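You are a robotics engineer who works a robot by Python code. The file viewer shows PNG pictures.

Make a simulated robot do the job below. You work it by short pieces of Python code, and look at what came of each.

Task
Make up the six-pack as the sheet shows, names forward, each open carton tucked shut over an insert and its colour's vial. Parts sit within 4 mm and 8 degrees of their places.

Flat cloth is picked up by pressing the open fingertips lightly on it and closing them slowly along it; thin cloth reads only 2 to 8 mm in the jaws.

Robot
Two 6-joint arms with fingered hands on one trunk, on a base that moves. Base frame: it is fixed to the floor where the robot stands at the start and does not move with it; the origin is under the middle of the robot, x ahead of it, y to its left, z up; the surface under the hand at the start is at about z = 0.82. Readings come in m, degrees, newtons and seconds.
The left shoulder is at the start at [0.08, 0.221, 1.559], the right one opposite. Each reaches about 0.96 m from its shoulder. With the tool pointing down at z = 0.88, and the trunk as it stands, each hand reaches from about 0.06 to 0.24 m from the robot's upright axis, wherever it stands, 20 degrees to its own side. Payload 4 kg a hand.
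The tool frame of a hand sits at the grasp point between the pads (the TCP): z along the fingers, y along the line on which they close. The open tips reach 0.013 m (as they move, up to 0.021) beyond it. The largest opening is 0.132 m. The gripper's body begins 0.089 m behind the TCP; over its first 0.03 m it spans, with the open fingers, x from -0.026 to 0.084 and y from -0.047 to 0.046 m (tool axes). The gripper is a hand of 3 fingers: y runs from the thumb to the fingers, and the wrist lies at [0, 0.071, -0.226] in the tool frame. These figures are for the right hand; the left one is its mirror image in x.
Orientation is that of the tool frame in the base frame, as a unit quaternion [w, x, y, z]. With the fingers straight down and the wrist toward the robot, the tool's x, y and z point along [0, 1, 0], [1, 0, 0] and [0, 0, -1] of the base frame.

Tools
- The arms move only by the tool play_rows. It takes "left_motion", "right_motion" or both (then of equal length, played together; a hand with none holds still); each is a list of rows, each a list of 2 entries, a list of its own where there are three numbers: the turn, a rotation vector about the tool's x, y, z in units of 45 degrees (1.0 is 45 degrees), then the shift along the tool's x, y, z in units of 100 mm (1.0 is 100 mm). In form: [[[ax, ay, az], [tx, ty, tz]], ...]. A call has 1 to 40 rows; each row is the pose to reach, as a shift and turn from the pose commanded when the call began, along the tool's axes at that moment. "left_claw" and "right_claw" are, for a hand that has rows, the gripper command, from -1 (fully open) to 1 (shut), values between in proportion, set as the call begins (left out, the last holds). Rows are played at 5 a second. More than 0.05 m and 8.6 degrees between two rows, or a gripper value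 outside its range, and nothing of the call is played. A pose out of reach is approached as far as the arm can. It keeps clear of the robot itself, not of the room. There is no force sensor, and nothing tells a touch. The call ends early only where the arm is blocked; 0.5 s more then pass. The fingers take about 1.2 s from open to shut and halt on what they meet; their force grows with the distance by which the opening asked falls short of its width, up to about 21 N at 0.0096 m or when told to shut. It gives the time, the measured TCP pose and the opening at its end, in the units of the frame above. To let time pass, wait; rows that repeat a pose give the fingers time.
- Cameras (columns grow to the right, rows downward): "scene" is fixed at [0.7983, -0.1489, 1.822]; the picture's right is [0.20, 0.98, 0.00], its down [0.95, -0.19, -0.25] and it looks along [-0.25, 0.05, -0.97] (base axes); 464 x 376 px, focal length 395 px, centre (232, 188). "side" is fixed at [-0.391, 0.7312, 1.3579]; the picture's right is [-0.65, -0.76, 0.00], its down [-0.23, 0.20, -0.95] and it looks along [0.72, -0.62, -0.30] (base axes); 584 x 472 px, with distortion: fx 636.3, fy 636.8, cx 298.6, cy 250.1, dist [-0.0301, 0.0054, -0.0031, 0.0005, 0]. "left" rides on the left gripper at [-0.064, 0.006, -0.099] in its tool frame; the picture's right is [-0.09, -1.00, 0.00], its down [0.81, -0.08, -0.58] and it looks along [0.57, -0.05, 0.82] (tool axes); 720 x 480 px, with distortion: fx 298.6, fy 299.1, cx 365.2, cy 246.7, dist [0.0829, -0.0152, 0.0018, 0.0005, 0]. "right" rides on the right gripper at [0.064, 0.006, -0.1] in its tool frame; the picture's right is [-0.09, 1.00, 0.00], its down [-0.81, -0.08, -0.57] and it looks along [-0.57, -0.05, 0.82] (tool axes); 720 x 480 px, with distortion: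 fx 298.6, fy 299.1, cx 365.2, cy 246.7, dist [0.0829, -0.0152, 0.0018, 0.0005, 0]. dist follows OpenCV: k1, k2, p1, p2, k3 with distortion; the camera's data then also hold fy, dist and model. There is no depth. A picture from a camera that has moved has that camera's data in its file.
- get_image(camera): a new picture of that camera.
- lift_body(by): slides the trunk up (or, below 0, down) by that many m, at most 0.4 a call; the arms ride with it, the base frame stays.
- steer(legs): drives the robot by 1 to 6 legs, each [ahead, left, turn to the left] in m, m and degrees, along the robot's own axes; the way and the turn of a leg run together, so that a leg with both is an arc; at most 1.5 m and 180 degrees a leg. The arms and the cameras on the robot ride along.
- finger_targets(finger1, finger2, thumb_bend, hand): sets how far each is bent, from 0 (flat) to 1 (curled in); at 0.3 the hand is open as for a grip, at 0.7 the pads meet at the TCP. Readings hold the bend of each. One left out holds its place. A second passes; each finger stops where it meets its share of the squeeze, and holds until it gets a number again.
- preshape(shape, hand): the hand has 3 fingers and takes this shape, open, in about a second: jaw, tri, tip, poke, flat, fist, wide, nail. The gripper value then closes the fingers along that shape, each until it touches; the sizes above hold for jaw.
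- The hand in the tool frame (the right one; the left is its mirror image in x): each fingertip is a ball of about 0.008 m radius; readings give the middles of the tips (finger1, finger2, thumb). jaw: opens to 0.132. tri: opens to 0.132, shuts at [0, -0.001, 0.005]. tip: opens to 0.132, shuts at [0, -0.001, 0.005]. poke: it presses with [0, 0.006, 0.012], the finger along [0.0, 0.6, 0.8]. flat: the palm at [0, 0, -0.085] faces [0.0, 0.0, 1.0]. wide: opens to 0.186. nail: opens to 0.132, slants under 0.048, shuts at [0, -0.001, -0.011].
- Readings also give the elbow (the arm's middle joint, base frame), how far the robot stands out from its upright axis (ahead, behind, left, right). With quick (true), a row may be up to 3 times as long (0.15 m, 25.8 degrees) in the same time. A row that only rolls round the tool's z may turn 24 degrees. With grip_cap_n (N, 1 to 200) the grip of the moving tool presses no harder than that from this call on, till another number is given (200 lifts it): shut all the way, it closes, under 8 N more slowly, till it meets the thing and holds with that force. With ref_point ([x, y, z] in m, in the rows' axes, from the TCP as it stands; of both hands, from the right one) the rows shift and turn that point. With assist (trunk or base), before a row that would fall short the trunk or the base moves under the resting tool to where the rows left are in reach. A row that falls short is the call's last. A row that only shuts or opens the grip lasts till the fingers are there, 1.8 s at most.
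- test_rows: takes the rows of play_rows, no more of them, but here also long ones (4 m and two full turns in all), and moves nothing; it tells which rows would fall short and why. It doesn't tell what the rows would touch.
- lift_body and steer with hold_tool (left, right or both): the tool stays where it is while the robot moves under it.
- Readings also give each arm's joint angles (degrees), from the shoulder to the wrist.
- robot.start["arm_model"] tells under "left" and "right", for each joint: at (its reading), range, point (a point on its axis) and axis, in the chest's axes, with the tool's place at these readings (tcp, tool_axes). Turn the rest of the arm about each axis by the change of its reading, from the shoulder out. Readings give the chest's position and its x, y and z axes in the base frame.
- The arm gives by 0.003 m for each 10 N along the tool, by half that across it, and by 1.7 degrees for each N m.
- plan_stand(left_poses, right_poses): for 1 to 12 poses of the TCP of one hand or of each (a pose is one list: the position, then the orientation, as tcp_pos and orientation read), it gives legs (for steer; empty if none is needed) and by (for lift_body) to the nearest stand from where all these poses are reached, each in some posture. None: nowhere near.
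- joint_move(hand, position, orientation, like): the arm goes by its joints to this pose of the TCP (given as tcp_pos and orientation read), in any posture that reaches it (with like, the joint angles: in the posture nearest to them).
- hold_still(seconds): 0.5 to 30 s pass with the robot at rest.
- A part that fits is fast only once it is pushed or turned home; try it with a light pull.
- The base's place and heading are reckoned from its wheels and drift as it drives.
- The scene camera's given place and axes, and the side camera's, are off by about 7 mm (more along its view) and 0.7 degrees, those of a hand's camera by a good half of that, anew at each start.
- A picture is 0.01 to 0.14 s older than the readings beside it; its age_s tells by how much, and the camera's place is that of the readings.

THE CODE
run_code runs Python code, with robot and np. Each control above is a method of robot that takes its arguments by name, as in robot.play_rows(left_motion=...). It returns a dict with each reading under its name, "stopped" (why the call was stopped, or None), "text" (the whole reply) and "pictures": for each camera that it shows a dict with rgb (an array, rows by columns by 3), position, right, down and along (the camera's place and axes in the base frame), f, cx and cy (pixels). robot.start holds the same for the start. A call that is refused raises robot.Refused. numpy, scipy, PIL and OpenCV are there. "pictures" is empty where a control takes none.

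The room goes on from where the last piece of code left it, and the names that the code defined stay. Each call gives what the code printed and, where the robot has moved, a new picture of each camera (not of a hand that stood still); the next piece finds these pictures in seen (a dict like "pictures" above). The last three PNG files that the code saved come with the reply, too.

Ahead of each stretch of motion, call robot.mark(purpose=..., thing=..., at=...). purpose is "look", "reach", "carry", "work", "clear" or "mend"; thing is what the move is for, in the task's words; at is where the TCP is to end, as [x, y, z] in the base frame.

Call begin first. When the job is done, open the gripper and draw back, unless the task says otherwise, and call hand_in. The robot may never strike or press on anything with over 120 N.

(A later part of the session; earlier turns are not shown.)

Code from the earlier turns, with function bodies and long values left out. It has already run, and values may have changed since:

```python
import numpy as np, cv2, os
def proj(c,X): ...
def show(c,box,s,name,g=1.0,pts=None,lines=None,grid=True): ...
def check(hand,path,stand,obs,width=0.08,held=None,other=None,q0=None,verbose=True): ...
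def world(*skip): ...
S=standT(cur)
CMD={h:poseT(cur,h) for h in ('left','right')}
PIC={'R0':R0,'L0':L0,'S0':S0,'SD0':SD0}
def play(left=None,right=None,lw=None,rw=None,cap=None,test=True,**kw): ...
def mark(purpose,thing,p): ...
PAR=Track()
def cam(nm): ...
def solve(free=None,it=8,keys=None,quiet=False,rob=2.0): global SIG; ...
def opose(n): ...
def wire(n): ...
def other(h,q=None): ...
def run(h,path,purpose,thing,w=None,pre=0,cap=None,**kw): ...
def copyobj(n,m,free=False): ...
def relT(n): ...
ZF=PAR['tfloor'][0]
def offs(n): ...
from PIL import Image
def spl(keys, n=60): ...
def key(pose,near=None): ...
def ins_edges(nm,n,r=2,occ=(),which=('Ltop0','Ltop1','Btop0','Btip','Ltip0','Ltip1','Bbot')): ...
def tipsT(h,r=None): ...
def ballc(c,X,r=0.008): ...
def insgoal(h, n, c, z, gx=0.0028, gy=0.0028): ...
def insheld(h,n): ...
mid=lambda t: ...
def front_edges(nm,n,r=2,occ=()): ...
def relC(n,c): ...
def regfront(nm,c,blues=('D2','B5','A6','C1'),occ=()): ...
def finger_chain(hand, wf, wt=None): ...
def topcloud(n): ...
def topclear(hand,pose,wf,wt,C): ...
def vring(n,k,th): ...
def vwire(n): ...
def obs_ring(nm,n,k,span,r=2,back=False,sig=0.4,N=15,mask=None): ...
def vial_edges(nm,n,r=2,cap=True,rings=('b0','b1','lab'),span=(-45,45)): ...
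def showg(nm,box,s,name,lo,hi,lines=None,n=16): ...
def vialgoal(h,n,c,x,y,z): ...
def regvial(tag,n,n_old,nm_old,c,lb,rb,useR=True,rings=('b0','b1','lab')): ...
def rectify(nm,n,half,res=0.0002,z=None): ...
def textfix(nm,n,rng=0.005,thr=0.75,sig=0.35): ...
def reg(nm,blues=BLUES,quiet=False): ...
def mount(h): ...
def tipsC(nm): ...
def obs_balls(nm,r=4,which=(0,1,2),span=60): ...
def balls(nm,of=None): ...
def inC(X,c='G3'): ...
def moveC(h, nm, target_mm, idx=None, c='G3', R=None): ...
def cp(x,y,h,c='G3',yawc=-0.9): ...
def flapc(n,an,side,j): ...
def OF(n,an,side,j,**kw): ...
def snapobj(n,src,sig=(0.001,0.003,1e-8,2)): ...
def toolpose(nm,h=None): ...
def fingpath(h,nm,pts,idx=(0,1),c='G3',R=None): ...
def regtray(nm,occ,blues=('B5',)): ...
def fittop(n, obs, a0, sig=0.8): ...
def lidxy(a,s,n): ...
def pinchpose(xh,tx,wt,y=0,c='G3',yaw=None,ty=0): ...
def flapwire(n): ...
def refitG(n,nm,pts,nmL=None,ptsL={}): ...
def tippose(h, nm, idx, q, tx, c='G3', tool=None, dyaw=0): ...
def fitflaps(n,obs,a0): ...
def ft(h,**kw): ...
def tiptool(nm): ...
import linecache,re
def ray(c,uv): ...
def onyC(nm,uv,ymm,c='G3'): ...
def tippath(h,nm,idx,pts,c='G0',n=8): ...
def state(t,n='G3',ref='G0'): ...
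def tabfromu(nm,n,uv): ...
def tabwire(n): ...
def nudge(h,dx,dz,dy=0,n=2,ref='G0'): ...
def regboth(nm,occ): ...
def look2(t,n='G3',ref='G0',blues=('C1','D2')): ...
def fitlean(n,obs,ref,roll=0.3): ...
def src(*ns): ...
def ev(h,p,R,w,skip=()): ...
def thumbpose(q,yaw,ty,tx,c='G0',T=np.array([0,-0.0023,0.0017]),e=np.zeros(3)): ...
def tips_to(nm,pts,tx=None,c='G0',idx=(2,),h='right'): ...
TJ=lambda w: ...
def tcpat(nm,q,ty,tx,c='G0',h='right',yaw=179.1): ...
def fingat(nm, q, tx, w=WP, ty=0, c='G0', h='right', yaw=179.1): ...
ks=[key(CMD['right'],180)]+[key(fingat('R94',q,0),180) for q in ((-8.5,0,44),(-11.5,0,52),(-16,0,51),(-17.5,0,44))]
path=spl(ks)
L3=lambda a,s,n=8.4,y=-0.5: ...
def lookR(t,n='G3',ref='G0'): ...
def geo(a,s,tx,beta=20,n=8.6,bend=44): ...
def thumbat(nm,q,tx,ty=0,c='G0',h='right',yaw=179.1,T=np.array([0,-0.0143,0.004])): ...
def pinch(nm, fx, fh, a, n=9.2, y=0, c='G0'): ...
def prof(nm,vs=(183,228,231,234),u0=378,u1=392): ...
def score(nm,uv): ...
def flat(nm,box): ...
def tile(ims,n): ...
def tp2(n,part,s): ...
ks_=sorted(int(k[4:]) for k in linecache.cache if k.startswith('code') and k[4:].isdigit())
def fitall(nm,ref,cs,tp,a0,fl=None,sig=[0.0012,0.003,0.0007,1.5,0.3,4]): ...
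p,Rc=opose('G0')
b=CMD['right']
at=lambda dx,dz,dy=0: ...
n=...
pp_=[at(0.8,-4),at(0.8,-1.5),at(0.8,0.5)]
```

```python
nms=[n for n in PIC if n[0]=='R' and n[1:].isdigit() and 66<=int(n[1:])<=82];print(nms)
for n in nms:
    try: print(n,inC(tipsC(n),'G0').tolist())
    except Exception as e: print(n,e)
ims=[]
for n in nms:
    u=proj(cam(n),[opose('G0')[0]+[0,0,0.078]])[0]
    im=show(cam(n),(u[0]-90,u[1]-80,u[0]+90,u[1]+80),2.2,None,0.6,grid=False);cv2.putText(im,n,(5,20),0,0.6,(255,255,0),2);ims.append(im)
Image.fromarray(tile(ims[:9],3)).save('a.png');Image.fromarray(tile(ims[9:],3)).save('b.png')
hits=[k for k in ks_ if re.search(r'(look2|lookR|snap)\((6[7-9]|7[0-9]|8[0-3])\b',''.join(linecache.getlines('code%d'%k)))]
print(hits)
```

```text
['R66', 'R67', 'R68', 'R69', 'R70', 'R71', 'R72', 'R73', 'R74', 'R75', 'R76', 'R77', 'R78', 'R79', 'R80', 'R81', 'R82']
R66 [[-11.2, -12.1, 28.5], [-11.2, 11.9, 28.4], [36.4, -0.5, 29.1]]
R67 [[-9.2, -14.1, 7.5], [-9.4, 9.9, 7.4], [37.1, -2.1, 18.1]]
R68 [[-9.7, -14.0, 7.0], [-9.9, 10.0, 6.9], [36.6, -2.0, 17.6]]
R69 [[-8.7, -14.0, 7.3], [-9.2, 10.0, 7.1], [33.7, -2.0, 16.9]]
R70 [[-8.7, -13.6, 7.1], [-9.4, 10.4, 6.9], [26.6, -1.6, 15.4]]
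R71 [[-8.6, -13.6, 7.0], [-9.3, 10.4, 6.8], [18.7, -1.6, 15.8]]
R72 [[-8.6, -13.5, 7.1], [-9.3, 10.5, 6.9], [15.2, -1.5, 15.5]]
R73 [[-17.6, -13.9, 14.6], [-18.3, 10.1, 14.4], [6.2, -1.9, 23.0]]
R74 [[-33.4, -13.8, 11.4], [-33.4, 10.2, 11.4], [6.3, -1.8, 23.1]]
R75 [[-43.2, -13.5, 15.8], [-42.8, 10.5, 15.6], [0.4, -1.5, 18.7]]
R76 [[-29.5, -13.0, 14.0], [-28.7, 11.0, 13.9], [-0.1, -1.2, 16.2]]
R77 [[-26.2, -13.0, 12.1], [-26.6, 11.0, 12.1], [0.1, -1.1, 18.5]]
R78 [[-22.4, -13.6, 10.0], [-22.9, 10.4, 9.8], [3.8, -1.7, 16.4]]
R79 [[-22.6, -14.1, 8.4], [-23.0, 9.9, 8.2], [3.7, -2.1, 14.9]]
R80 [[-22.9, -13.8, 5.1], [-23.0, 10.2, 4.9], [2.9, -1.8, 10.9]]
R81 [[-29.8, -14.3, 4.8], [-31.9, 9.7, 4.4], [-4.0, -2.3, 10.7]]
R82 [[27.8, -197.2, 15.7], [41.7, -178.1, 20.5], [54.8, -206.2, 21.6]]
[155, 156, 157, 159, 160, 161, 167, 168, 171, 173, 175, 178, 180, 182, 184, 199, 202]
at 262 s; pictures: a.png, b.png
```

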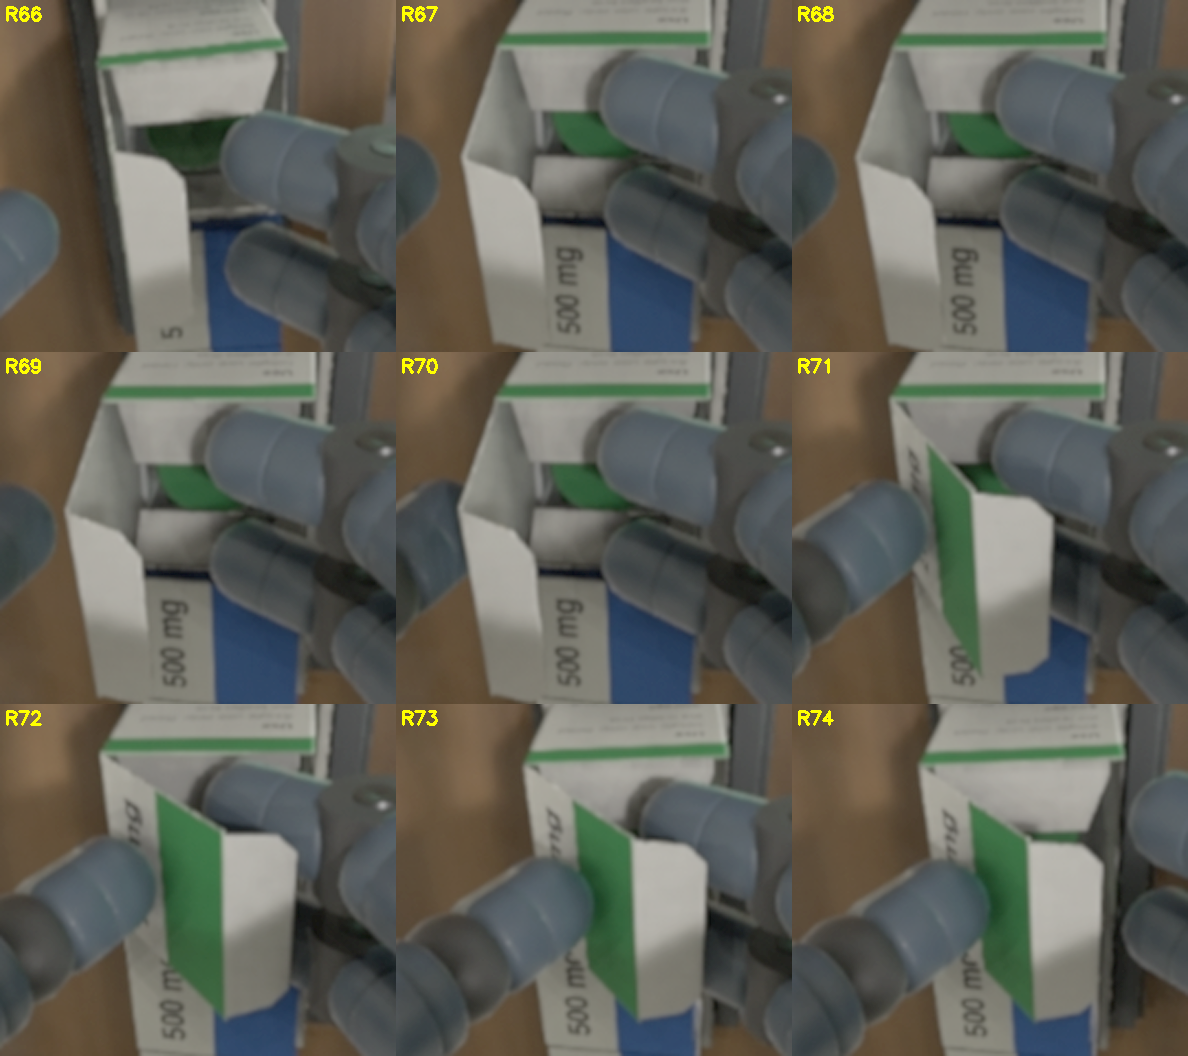

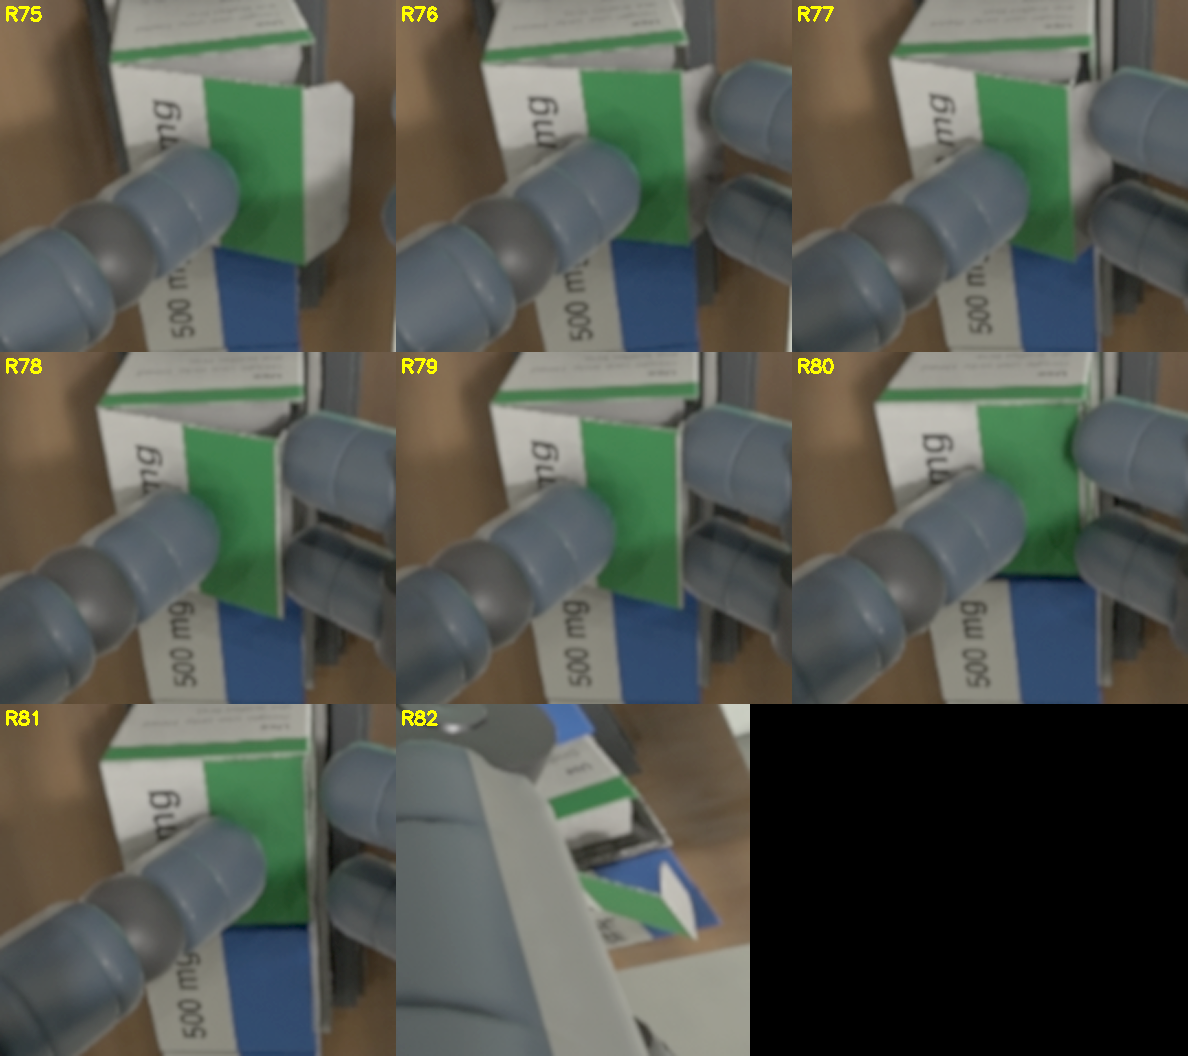

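```python
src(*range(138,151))
nms=['R%d'%i for i in range(58,66)]
ims=[]
for n in nms:
    if n not in PIC: continue
    print(n,inC(tipsC(n),'G0').tolist())
    u=proj(cam(n),[opose('G0')[0]+[0,0,0.078]])[0]
    im=show(cam(n),(u[0]-90,u[1]-80,u[0]+90,u[1]+80),2.2,None,0.6,grid=False);cv2.putText(im,n,(5,20),0,0.6,(255,255,0),2);ims.append(im)
Image.fromarray(tile(ims,3)).save('a.png')
```

```text
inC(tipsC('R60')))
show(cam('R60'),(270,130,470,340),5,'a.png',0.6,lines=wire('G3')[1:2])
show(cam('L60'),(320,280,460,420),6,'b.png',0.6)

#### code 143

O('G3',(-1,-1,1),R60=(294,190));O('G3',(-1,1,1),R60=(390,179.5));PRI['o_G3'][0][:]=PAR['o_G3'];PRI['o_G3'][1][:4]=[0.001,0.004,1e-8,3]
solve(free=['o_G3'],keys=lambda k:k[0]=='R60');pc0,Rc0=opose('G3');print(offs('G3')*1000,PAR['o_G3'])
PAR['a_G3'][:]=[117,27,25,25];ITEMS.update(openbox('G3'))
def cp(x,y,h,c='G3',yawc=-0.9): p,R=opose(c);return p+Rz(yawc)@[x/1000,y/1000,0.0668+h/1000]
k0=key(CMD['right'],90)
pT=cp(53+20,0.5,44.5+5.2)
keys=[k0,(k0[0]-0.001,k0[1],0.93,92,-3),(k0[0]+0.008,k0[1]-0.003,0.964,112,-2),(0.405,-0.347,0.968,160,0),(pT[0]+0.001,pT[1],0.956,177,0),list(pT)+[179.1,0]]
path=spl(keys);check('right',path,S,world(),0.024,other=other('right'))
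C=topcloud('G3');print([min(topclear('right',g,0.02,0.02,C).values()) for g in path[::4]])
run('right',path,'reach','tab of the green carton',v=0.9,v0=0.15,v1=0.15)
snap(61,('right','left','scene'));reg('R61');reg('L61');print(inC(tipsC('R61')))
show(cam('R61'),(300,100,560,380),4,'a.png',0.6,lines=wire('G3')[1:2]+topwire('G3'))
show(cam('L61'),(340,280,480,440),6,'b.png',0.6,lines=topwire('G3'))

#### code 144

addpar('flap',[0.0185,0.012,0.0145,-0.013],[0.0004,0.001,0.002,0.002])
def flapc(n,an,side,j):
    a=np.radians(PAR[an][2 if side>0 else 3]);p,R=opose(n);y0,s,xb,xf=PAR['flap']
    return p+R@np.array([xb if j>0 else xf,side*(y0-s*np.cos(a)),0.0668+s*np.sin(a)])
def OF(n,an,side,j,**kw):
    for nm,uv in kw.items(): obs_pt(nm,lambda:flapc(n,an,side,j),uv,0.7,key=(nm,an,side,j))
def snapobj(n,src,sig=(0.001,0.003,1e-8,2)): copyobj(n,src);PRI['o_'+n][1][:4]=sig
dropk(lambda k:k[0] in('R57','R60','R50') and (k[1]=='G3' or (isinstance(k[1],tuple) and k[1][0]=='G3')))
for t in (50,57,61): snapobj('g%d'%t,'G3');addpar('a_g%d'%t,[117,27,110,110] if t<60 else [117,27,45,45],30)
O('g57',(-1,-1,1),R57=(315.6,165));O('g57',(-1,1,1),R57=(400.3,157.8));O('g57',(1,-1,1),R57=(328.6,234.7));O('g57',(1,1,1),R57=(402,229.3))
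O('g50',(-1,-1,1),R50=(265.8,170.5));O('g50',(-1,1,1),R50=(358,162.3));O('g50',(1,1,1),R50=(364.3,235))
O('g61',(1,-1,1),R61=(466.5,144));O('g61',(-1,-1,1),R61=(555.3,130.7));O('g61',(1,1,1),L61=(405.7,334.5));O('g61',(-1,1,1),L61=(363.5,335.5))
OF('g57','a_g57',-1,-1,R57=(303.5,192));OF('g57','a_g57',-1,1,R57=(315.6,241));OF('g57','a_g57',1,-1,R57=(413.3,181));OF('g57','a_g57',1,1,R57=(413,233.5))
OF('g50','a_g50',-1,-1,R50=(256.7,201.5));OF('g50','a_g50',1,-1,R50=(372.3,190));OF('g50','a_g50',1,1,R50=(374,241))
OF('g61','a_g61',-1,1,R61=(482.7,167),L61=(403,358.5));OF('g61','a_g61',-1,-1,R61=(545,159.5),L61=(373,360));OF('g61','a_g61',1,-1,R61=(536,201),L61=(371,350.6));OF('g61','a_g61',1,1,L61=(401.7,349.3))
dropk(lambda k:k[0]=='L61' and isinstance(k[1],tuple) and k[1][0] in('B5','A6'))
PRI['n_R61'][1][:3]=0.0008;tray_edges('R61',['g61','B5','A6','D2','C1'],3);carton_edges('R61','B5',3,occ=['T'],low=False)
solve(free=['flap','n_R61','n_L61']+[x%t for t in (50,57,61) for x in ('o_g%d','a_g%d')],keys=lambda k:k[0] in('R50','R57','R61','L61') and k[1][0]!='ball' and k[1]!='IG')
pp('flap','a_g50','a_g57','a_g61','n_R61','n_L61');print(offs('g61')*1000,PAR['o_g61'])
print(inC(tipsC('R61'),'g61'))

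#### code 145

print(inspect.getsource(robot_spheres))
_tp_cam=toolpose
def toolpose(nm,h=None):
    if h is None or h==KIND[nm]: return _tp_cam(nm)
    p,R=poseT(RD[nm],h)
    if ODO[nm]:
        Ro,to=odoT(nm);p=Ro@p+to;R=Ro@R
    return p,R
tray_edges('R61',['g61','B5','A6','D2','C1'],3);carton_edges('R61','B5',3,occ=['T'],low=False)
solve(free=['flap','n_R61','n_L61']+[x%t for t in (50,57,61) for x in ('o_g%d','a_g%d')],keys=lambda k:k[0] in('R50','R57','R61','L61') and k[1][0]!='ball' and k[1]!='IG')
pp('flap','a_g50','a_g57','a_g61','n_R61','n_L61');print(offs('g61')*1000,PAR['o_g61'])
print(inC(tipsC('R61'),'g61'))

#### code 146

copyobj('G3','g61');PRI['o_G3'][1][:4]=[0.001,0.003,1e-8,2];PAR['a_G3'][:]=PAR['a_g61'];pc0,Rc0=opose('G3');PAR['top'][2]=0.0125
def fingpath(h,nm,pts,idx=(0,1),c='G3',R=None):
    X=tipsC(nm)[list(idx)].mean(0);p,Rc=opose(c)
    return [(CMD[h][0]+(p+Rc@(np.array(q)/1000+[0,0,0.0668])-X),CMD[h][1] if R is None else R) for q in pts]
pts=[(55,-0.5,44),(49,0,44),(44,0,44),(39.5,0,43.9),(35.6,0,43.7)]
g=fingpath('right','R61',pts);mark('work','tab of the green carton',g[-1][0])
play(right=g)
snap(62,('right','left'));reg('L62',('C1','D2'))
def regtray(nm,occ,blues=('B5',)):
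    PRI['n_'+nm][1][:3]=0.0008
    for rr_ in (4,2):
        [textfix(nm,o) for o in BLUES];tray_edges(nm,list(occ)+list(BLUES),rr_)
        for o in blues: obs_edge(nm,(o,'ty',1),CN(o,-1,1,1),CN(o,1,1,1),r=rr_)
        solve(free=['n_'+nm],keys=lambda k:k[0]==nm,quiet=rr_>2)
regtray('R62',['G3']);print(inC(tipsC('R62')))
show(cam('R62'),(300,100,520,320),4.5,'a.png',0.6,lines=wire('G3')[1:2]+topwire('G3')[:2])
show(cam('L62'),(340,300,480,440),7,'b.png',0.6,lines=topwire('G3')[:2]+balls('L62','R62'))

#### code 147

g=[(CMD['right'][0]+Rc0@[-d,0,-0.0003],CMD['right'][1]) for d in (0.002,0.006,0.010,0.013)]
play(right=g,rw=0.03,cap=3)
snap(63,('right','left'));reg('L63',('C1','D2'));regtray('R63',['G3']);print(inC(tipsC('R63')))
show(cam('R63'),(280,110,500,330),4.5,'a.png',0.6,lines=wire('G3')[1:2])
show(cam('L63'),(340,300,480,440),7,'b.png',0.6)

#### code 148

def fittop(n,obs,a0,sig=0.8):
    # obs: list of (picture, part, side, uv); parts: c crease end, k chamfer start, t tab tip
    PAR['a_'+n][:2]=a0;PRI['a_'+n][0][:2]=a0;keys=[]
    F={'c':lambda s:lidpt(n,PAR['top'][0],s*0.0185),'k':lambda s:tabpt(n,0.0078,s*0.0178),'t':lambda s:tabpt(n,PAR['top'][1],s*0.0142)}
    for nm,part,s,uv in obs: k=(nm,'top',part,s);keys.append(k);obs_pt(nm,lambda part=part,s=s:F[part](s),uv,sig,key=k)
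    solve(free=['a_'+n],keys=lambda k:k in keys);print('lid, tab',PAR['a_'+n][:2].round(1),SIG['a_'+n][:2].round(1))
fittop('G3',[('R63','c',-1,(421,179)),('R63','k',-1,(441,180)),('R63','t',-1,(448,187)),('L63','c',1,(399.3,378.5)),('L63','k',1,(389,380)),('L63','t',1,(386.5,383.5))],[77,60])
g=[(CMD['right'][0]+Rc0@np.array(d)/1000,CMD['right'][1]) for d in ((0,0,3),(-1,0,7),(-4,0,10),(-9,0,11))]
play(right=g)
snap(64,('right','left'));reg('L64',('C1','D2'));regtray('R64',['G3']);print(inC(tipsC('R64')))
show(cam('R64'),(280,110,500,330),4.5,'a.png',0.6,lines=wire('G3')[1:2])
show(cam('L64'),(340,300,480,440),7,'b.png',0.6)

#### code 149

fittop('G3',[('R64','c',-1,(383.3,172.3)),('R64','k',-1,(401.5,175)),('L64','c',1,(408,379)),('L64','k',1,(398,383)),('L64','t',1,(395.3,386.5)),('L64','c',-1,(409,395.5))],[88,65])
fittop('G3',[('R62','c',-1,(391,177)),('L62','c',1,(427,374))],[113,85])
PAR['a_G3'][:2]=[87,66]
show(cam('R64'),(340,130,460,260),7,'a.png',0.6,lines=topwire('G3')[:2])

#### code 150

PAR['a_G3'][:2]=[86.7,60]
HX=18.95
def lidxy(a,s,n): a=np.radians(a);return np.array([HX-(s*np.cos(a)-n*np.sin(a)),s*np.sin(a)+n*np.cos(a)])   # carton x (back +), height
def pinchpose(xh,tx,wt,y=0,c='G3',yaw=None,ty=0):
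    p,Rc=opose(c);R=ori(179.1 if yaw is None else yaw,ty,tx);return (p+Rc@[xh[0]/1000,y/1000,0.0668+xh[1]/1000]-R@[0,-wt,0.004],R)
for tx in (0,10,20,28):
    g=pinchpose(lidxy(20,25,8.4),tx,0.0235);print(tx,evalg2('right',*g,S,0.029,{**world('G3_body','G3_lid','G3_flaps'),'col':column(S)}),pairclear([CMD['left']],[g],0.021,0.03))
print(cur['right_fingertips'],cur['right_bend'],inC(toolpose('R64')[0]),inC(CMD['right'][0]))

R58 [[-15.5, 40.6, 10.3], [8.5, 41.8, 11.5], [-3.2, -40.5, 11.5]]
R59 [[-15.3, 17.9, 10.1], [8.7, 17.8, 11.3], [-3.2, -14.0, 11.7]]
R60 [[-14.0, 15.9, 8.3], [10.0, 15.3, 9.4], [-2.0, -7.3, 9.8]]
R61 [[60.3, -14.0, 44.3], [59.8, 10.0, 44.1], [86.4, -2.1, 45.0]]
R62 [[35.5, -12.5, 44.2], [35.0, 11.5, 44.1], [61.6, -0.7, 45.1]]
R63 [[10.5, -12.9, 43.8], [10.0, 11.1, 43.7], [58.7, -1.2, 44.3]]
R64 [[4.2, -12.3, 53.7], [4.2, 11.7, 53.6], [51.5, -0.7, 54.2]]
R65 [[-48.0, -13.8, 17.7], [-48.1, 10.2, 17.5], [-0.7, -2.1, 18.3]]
at 262 s; pictures: a.png
```

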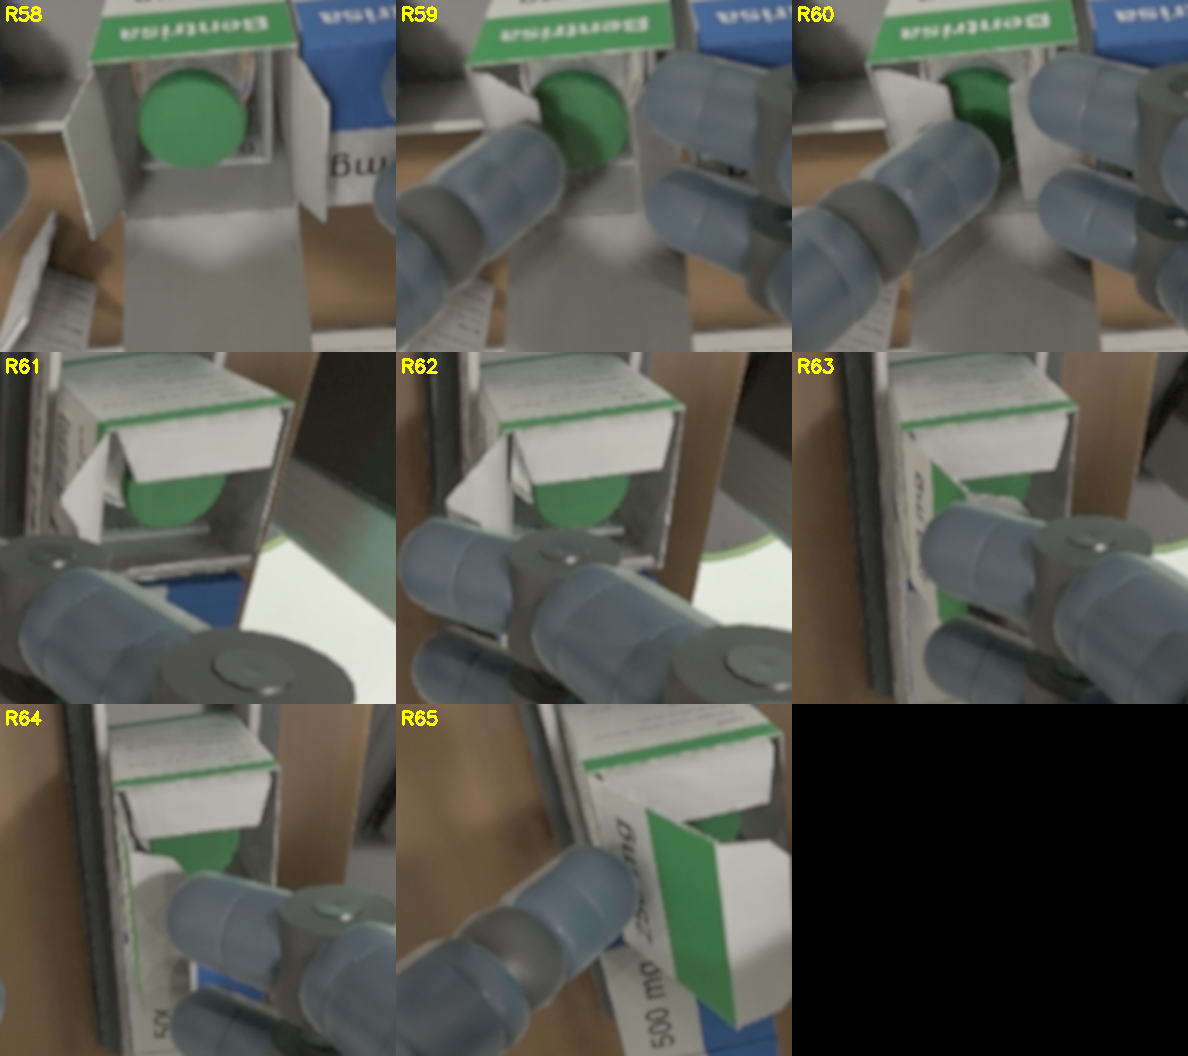

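```python
ims=[]
for nm in ('R100','R101','R102','R103','R105'):
    ims.append(show(cam(nm),(345,165,395,285),7.5,None,0.55))
Image.fromarray(tile(ims,5)).save('a.png')
ims=[]
for nm in ('R76','R77','R78','R79','R83'):
    u=proj(cam(nm),[opose('G0')[0]+opose('G0')[1]@[-0.018,0,0.078]])[0]
    ims.append(show(cam(nm),(u[0]-25,u[1]-65,u[0]+25,u[1]+55),7.5,None,0.55))
Image.fromarray(tile(ims,5)).save('b.png')
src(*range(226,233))
```

```text
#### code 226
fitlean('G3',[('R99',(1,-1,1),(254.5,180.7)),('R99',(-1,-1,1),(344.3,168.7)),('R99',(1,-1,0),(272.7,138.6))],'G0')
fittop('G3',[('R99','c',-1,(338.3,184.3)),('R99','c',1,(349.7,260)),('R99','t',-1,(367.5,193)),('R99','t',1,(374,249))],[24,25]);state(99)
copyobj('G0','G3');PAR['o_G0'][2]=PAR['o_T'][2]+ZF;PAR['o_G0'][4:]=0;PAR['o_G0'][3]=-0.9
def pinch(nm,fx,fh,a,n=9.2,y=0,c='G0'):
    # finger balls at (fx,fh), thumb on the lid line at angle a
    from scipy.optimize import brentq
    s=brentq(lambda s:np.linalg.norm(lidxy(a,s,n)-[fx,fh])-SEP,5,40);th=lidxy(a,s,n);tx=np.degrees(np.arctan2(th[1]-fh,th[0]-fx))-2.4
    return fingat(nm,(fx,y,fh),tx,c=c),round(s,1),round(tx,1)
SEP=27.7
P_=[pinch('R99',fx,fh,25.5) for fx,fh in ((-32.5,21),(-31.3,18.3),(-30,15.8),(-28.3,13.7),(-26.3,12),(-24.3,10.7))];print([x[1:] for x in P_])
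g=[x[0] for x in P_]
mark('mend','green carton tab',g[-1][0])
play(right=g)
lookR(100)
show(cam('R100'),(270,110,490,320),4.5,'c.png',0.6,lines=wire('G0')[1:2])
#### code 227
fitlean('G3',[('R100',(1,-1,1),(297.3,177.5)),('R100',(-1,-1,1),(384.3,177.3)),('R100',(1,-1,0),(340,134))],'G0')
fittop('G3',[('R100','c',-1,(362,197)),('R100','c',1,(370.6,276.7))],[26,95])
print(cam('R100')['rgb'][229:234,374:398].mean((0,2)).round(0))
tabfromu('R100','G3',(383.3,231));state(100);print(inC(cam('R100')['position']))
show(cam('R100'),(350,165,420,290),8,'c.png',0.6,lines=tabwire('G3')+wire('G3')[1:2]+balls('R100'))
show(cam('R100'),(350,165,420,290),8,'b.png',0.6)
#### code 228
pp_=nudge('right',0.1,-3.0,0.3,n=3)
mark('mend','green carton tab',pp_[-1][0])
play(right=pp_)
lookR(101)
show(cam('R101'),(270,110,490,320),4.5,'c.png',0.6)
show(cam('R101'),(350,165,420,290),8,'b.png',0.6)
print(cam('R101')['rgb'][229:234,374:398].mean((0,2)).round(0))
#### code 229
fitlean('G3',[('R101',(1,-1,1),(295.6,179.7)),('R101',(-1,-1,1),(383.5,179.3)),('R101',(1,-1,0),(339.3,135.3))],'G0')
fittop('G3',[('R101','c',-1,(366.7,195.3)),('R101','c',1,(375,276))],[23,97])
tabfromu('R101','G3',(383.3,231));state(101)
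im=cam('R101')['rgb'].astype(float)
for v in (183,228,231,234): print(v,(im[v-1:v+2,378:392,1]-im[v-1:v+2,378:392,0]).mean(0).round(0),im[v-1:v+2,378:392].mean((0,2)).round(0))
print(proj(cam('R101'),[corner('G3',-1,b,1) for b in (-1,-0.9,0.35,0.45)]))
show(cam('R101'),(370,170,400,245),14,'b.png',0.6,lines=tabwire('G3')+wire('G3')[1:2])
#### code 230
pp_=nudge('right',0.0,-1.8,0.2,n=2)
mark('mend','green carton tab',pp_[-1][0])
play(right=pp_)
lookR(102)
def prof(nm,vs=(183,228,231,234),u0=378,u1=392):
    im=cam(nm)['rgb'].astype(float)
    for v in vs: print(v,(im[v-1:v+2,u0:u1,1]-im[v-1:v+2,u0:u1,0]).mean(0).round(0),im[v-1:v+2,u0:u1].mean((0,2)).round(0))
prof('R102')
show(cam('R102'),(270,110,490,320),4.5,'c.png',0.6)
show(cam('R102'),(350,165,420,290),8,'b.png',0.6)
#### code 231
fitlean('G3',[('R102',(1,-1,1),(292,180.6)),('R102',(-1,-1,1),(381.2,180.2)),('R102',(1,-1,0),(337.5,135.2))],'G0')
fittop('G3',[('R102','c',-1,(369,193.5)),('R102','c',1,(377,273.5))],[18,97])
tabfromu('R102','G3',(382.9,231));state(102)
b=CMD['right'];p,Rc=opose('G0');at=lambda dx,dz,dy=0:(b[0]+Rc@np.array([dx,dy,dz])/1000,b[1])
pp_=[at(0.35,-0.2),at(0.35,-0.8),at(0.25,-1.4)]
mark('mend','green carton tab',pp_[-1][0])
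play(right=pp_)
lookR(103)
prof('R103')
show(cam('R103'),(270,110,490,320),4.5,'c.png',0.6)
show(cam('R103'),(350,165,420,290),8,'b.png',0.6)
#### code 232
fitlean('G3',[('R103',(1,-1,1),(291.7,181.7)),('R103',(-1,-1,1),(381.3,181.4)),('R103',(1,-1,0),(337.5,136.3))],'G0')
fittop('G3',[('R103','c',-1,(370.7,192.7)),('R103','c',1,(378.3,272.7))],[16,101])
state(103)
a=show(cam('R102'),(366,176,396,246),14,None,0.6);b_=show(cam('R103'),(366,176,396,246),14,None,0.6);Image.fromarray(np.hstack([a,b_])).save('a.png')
at 262 s; pictures: a.png, b.png
```

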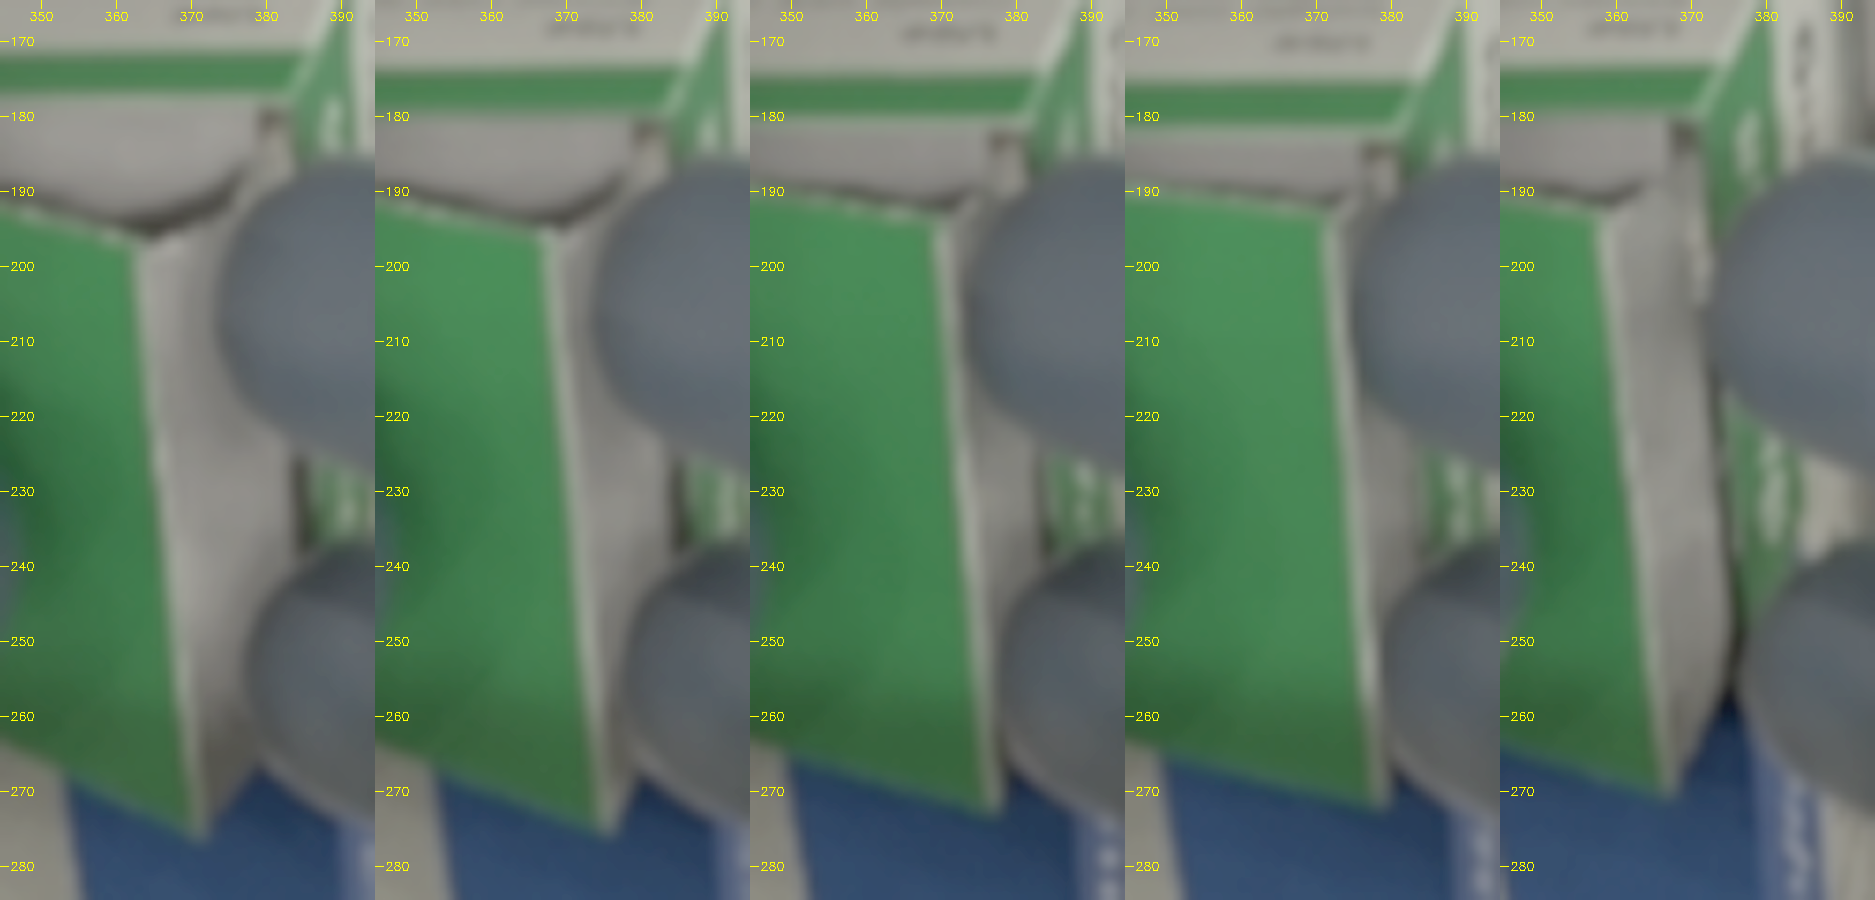

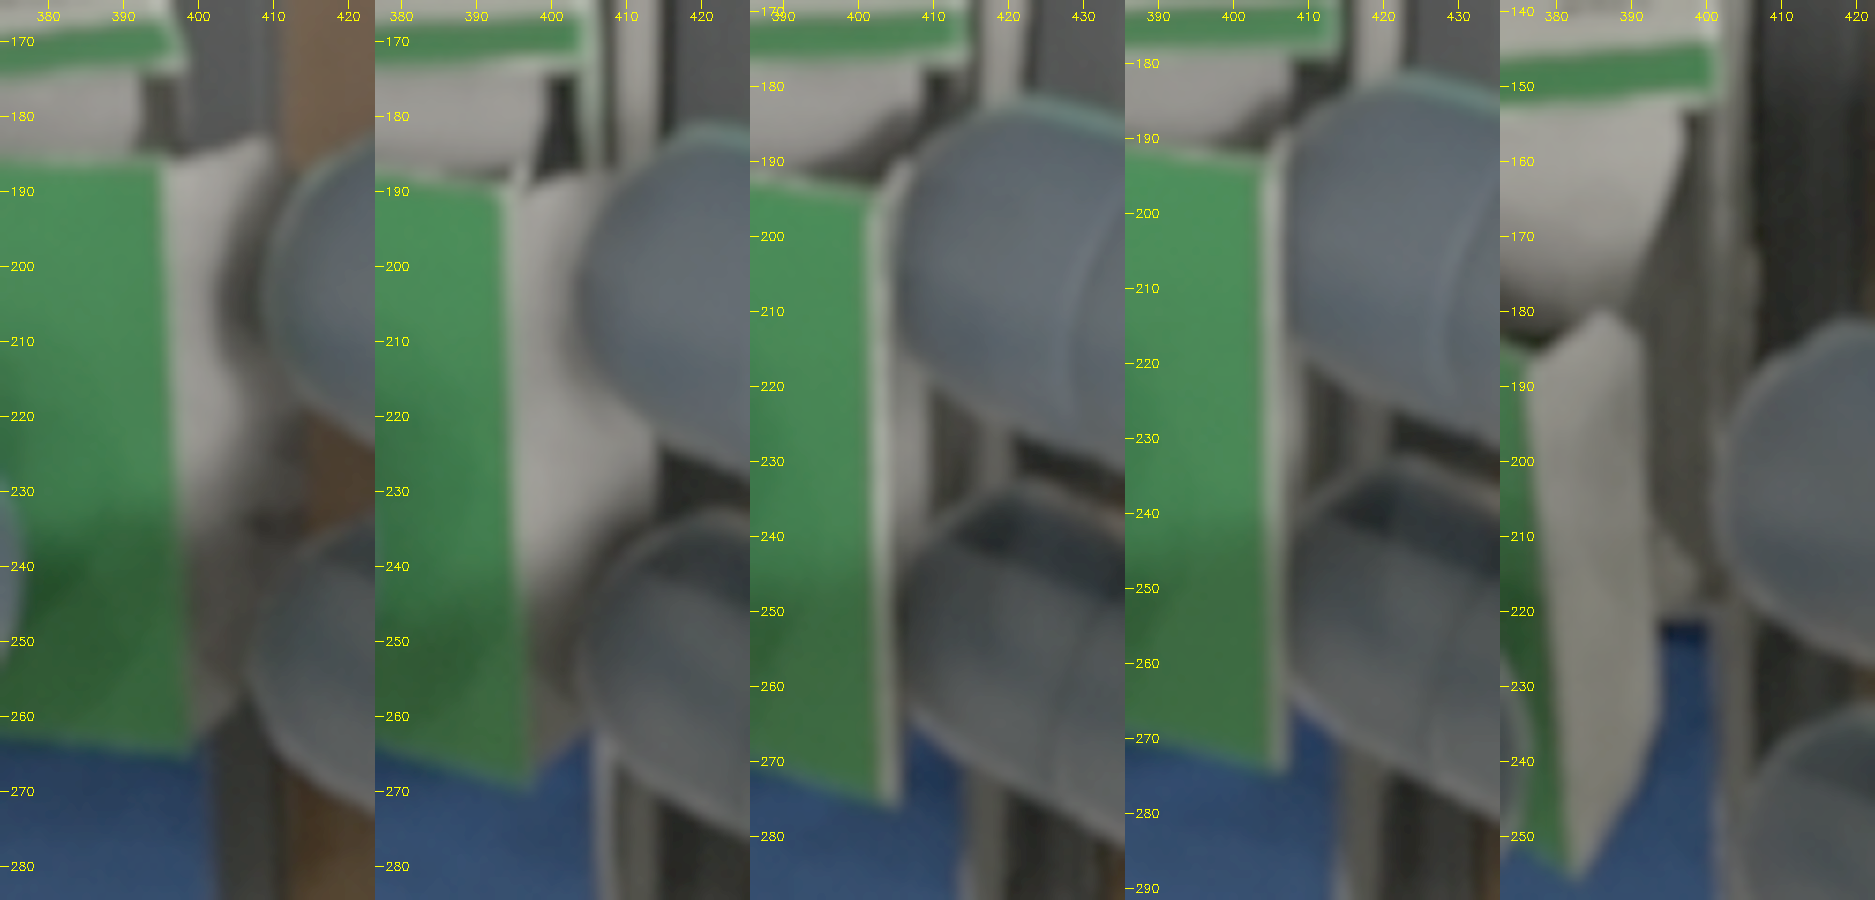

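```python
ims=[]
for nm in ('L61','L62','L63','L64','L66','L71','L74','L78','L79'):
    if nm not in PIC: continue
    u=proj(cam(nm),[opose('G0')[0]+opose('G0')[1]@[0.008,0,0.09]])[0]
    im=show(cam(nm),(u[0]-45,u[1]-40,u[0]+45,u[1]+40),6.5,None,0.55);cv2.putText(im,nm,(500,500),0,0.8,(255,255,0),2);ims.append(im)
Image.fromarray(tile(ims[:6],3)).save('a.png');Image.fromarray(tile(ims[6:],3)).save('b.png')
Image.fromarray(tile([show(cam('R62'),(370,130,450,230),7,None,0.55),show(cam('R63'),(385,130,465,230),7,None,0.55),show(cam('R64'),(355,130,435,230),7,None,0.55)],3)).save('c.png')
```

```text
at 262 s; pictures: a.png, b.png, c.png
```

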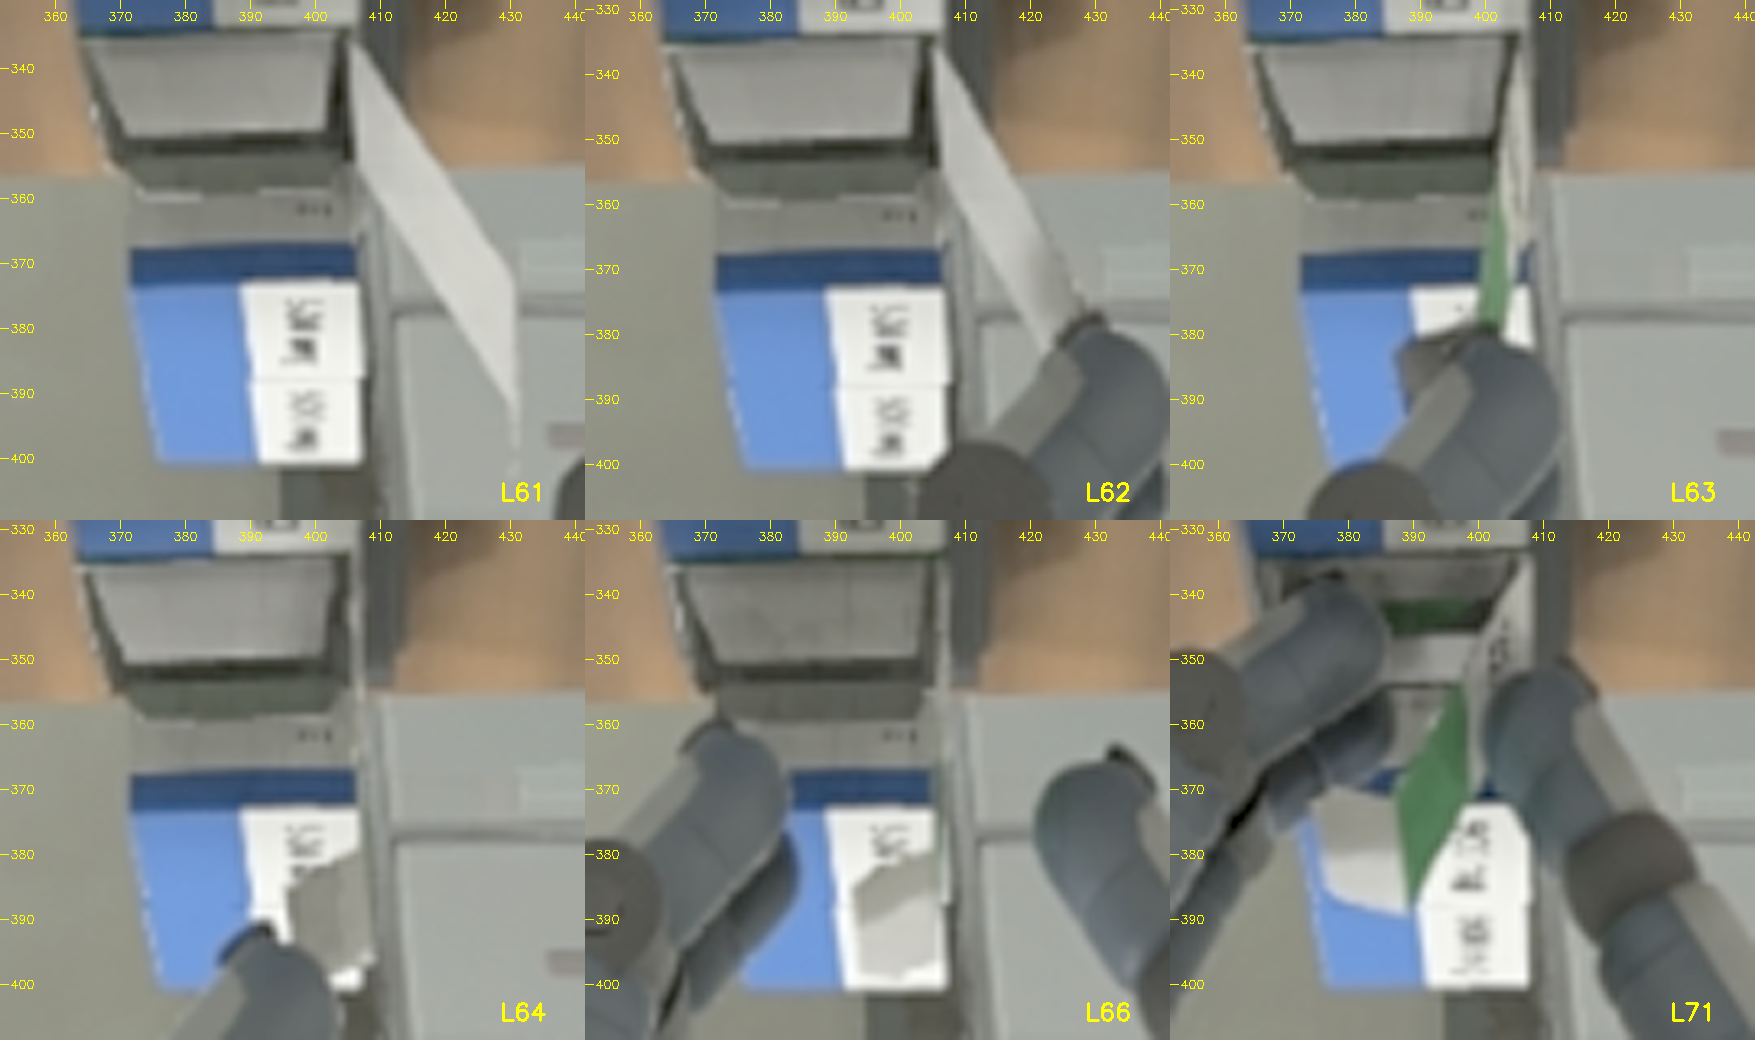

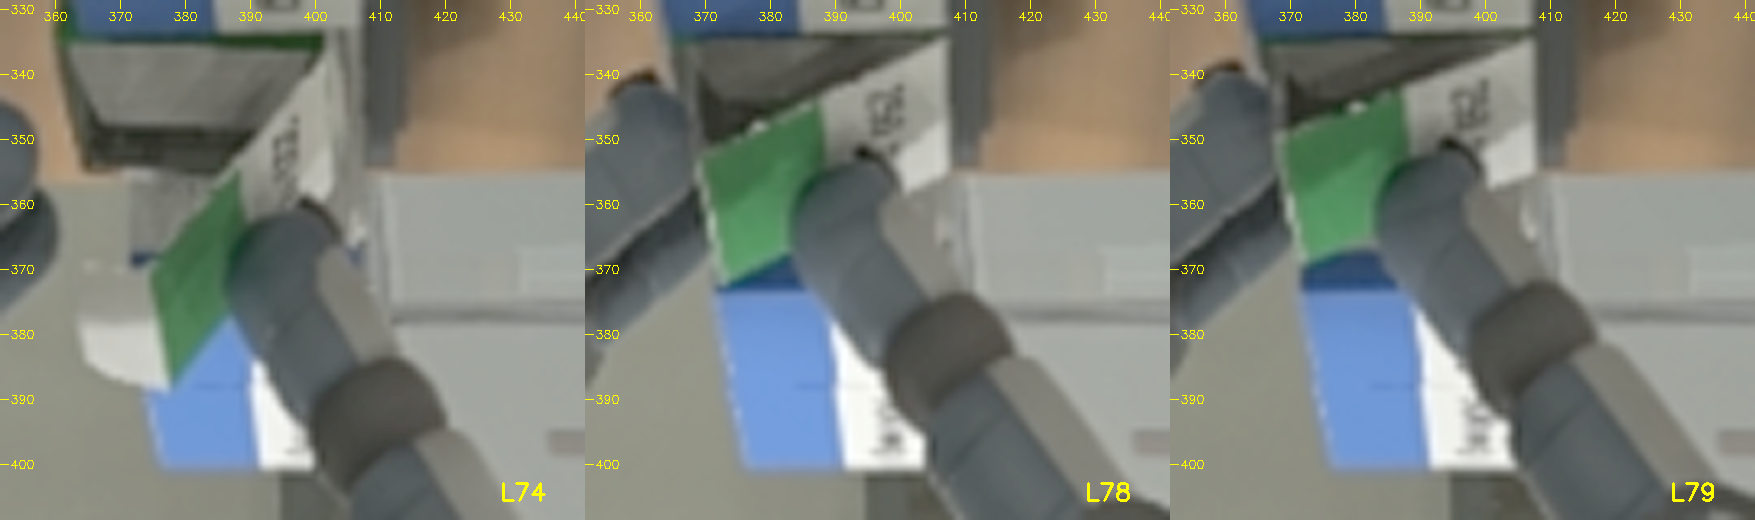

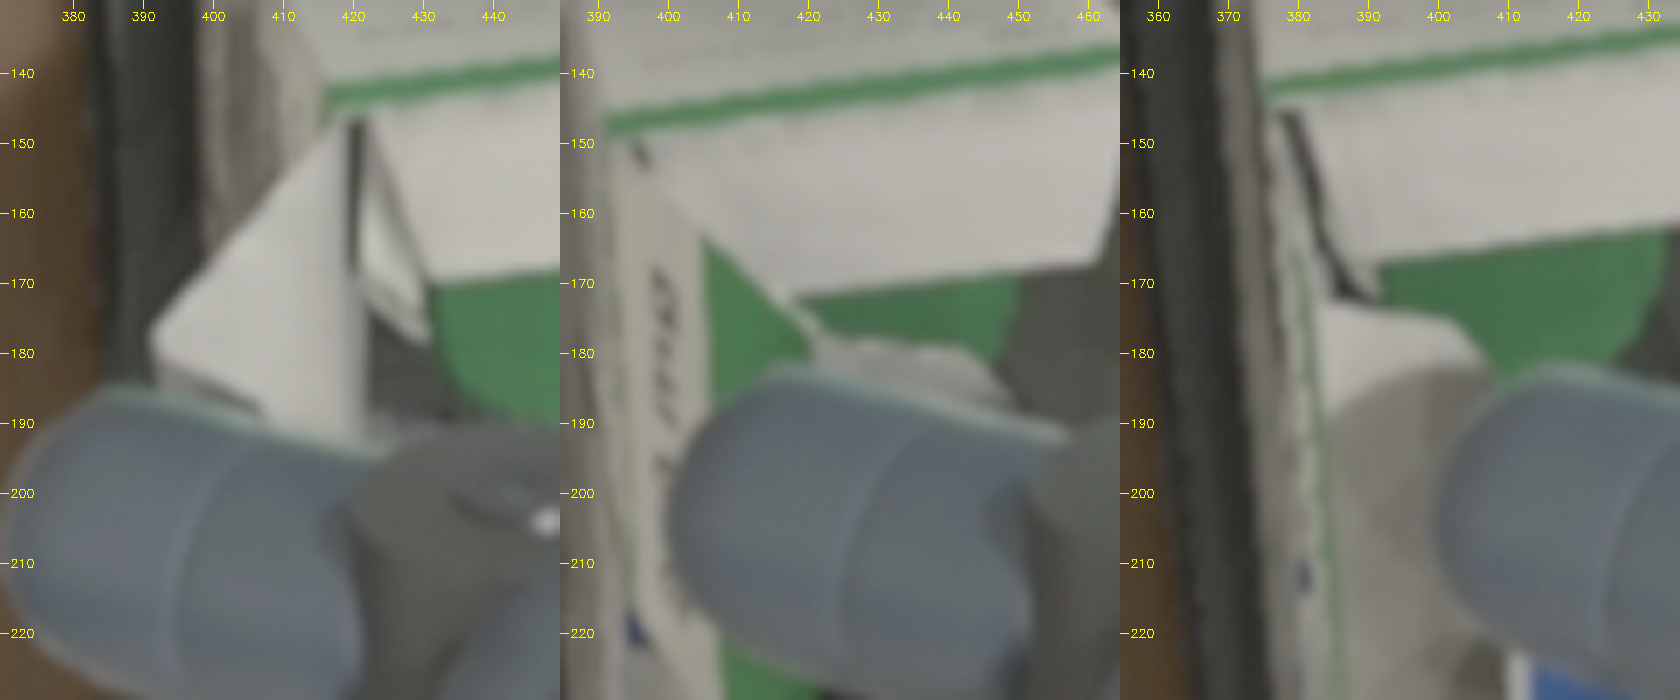

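```python
print('orange',PAR['a_fL82'].round(1),SIG['a_fL82'].round(1))
copyobj('G0','fR110');PAR['o_G0'][2]=PAR['o_T'][2]+ZF;PAR['o_G0'][4:]=0;PAR['o_G0'][3]=-0.9
print(inC(toolpose('R111')[0],'G0'),(offs('G0')*1000).round(1))
ks=[key(CMD['right'],180)]+[key(tcpat('R111',q,0,tx),180) for q,tx in (((-21,0,18),11),((-12,0,21),4),((-3,0,19.6),0),((5,0,18.6),0),((14.5,0,18.6),0))]
path=spl(ks);check('right',path,S,world('G3_lid'),0.032,other=other('right'))
run('right',path,'mend','green carton tab',v=0.16,v0=0.08,v1=0.08,cap=3)
lookR(112)
show(cam('R112'),(300,110,520,320),4.5,'c.png',0.6,lines=wire('G0')[1:2])
```

```text
Traceback (most recent call last):
  File "code263", line 1, in <module>
    print('orange',PAR['a_fL82'].round(1),SIG['a_fL82'].round(1))
                                          ~~~^^^^^^^^^^
KeyError: 'a_fL82'
at 262 s; pictures: none, as the robot has not moved
```

```python
print('orange',PAR['a_fL82'].round(1))
copyobj('G0','fR110');PAR['o_G0'][2]=PAR['o_T'][2]+ZF;PAR['o_G0'][4:]=0;PAR['o_G0'][3]=-0.9
print(inC(toolpose('R111')[0],'G0'),(offs('G0')*1000).round(1))
ks=[key(CMD['right'],180)]+[key(tcpat('R111',q,0,tx),180) for q,tx in (((-21,0,18),11),((-12,0,21),4),((-3,0,19.6),0),((5,0,18.6),0),((14.5,0,18.6),0))]
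path=spl(ks);check('right',path,S,world('G3_lid'),0.032,other=other('right'))
run('right',path,'mend','green carton tab',v=0.16,v0=0.08,v1=0.08,cap=3)
lookR(112)
show(cam('R112'),(300,110,520,320),4.5,'c.png',0.6,lines=wire('G0')[1:2])
```

```text
orange [117.6  -0.3   0.    0. ]
[-29.5  -0.6  10.2] [ 1.8 19.1  3. ]
right len 2.1 qmin [ -65.  -28.  105.  -51.  -55. -144.] qmax [ -51.  -16.  109.  -22.  -45. -112.] near {'D2': (0.008, 54, 19), 'G3_body': (0.003, 0, 24)}
t 265.4 stopped None stand [  0.0668  -0.2351 -23.8      1.5589]
  left [ 0.4496 -0.1197  0.8854] err mm [-1.6  1.2 -1.6] deg [0.47 0.05 0.02] w 0.0915 q [  -2.2  -30.8  109.   -28.1  -45.8 -143.1]
  right [ 0.3685 -0.344   0.9129] err mm [ 2.5  0.4 -2.1] deg [0.1  0.06 0.  ] w 0.0309 q [ -51.   -15.2  103.5  -21.7  -53.8 -144.7]
cost 17 blocks 7 bad []
R112 [-0.57  0.26  1.33  0.08  0.05  0.11]
[[-12.4 -10.9  10.7]
 [-12.1  13.1  12. ]
 [ 37.5   1.   12.7]] [0.6, 0.6, 0.61] [[0.0121, 0.0252, 0.0065], [-0.0127, 0.025, 0.0055], [0.0005, -0.0246, 0.0049]]
at 265 s; pictures: scene, right, side, c.png
```

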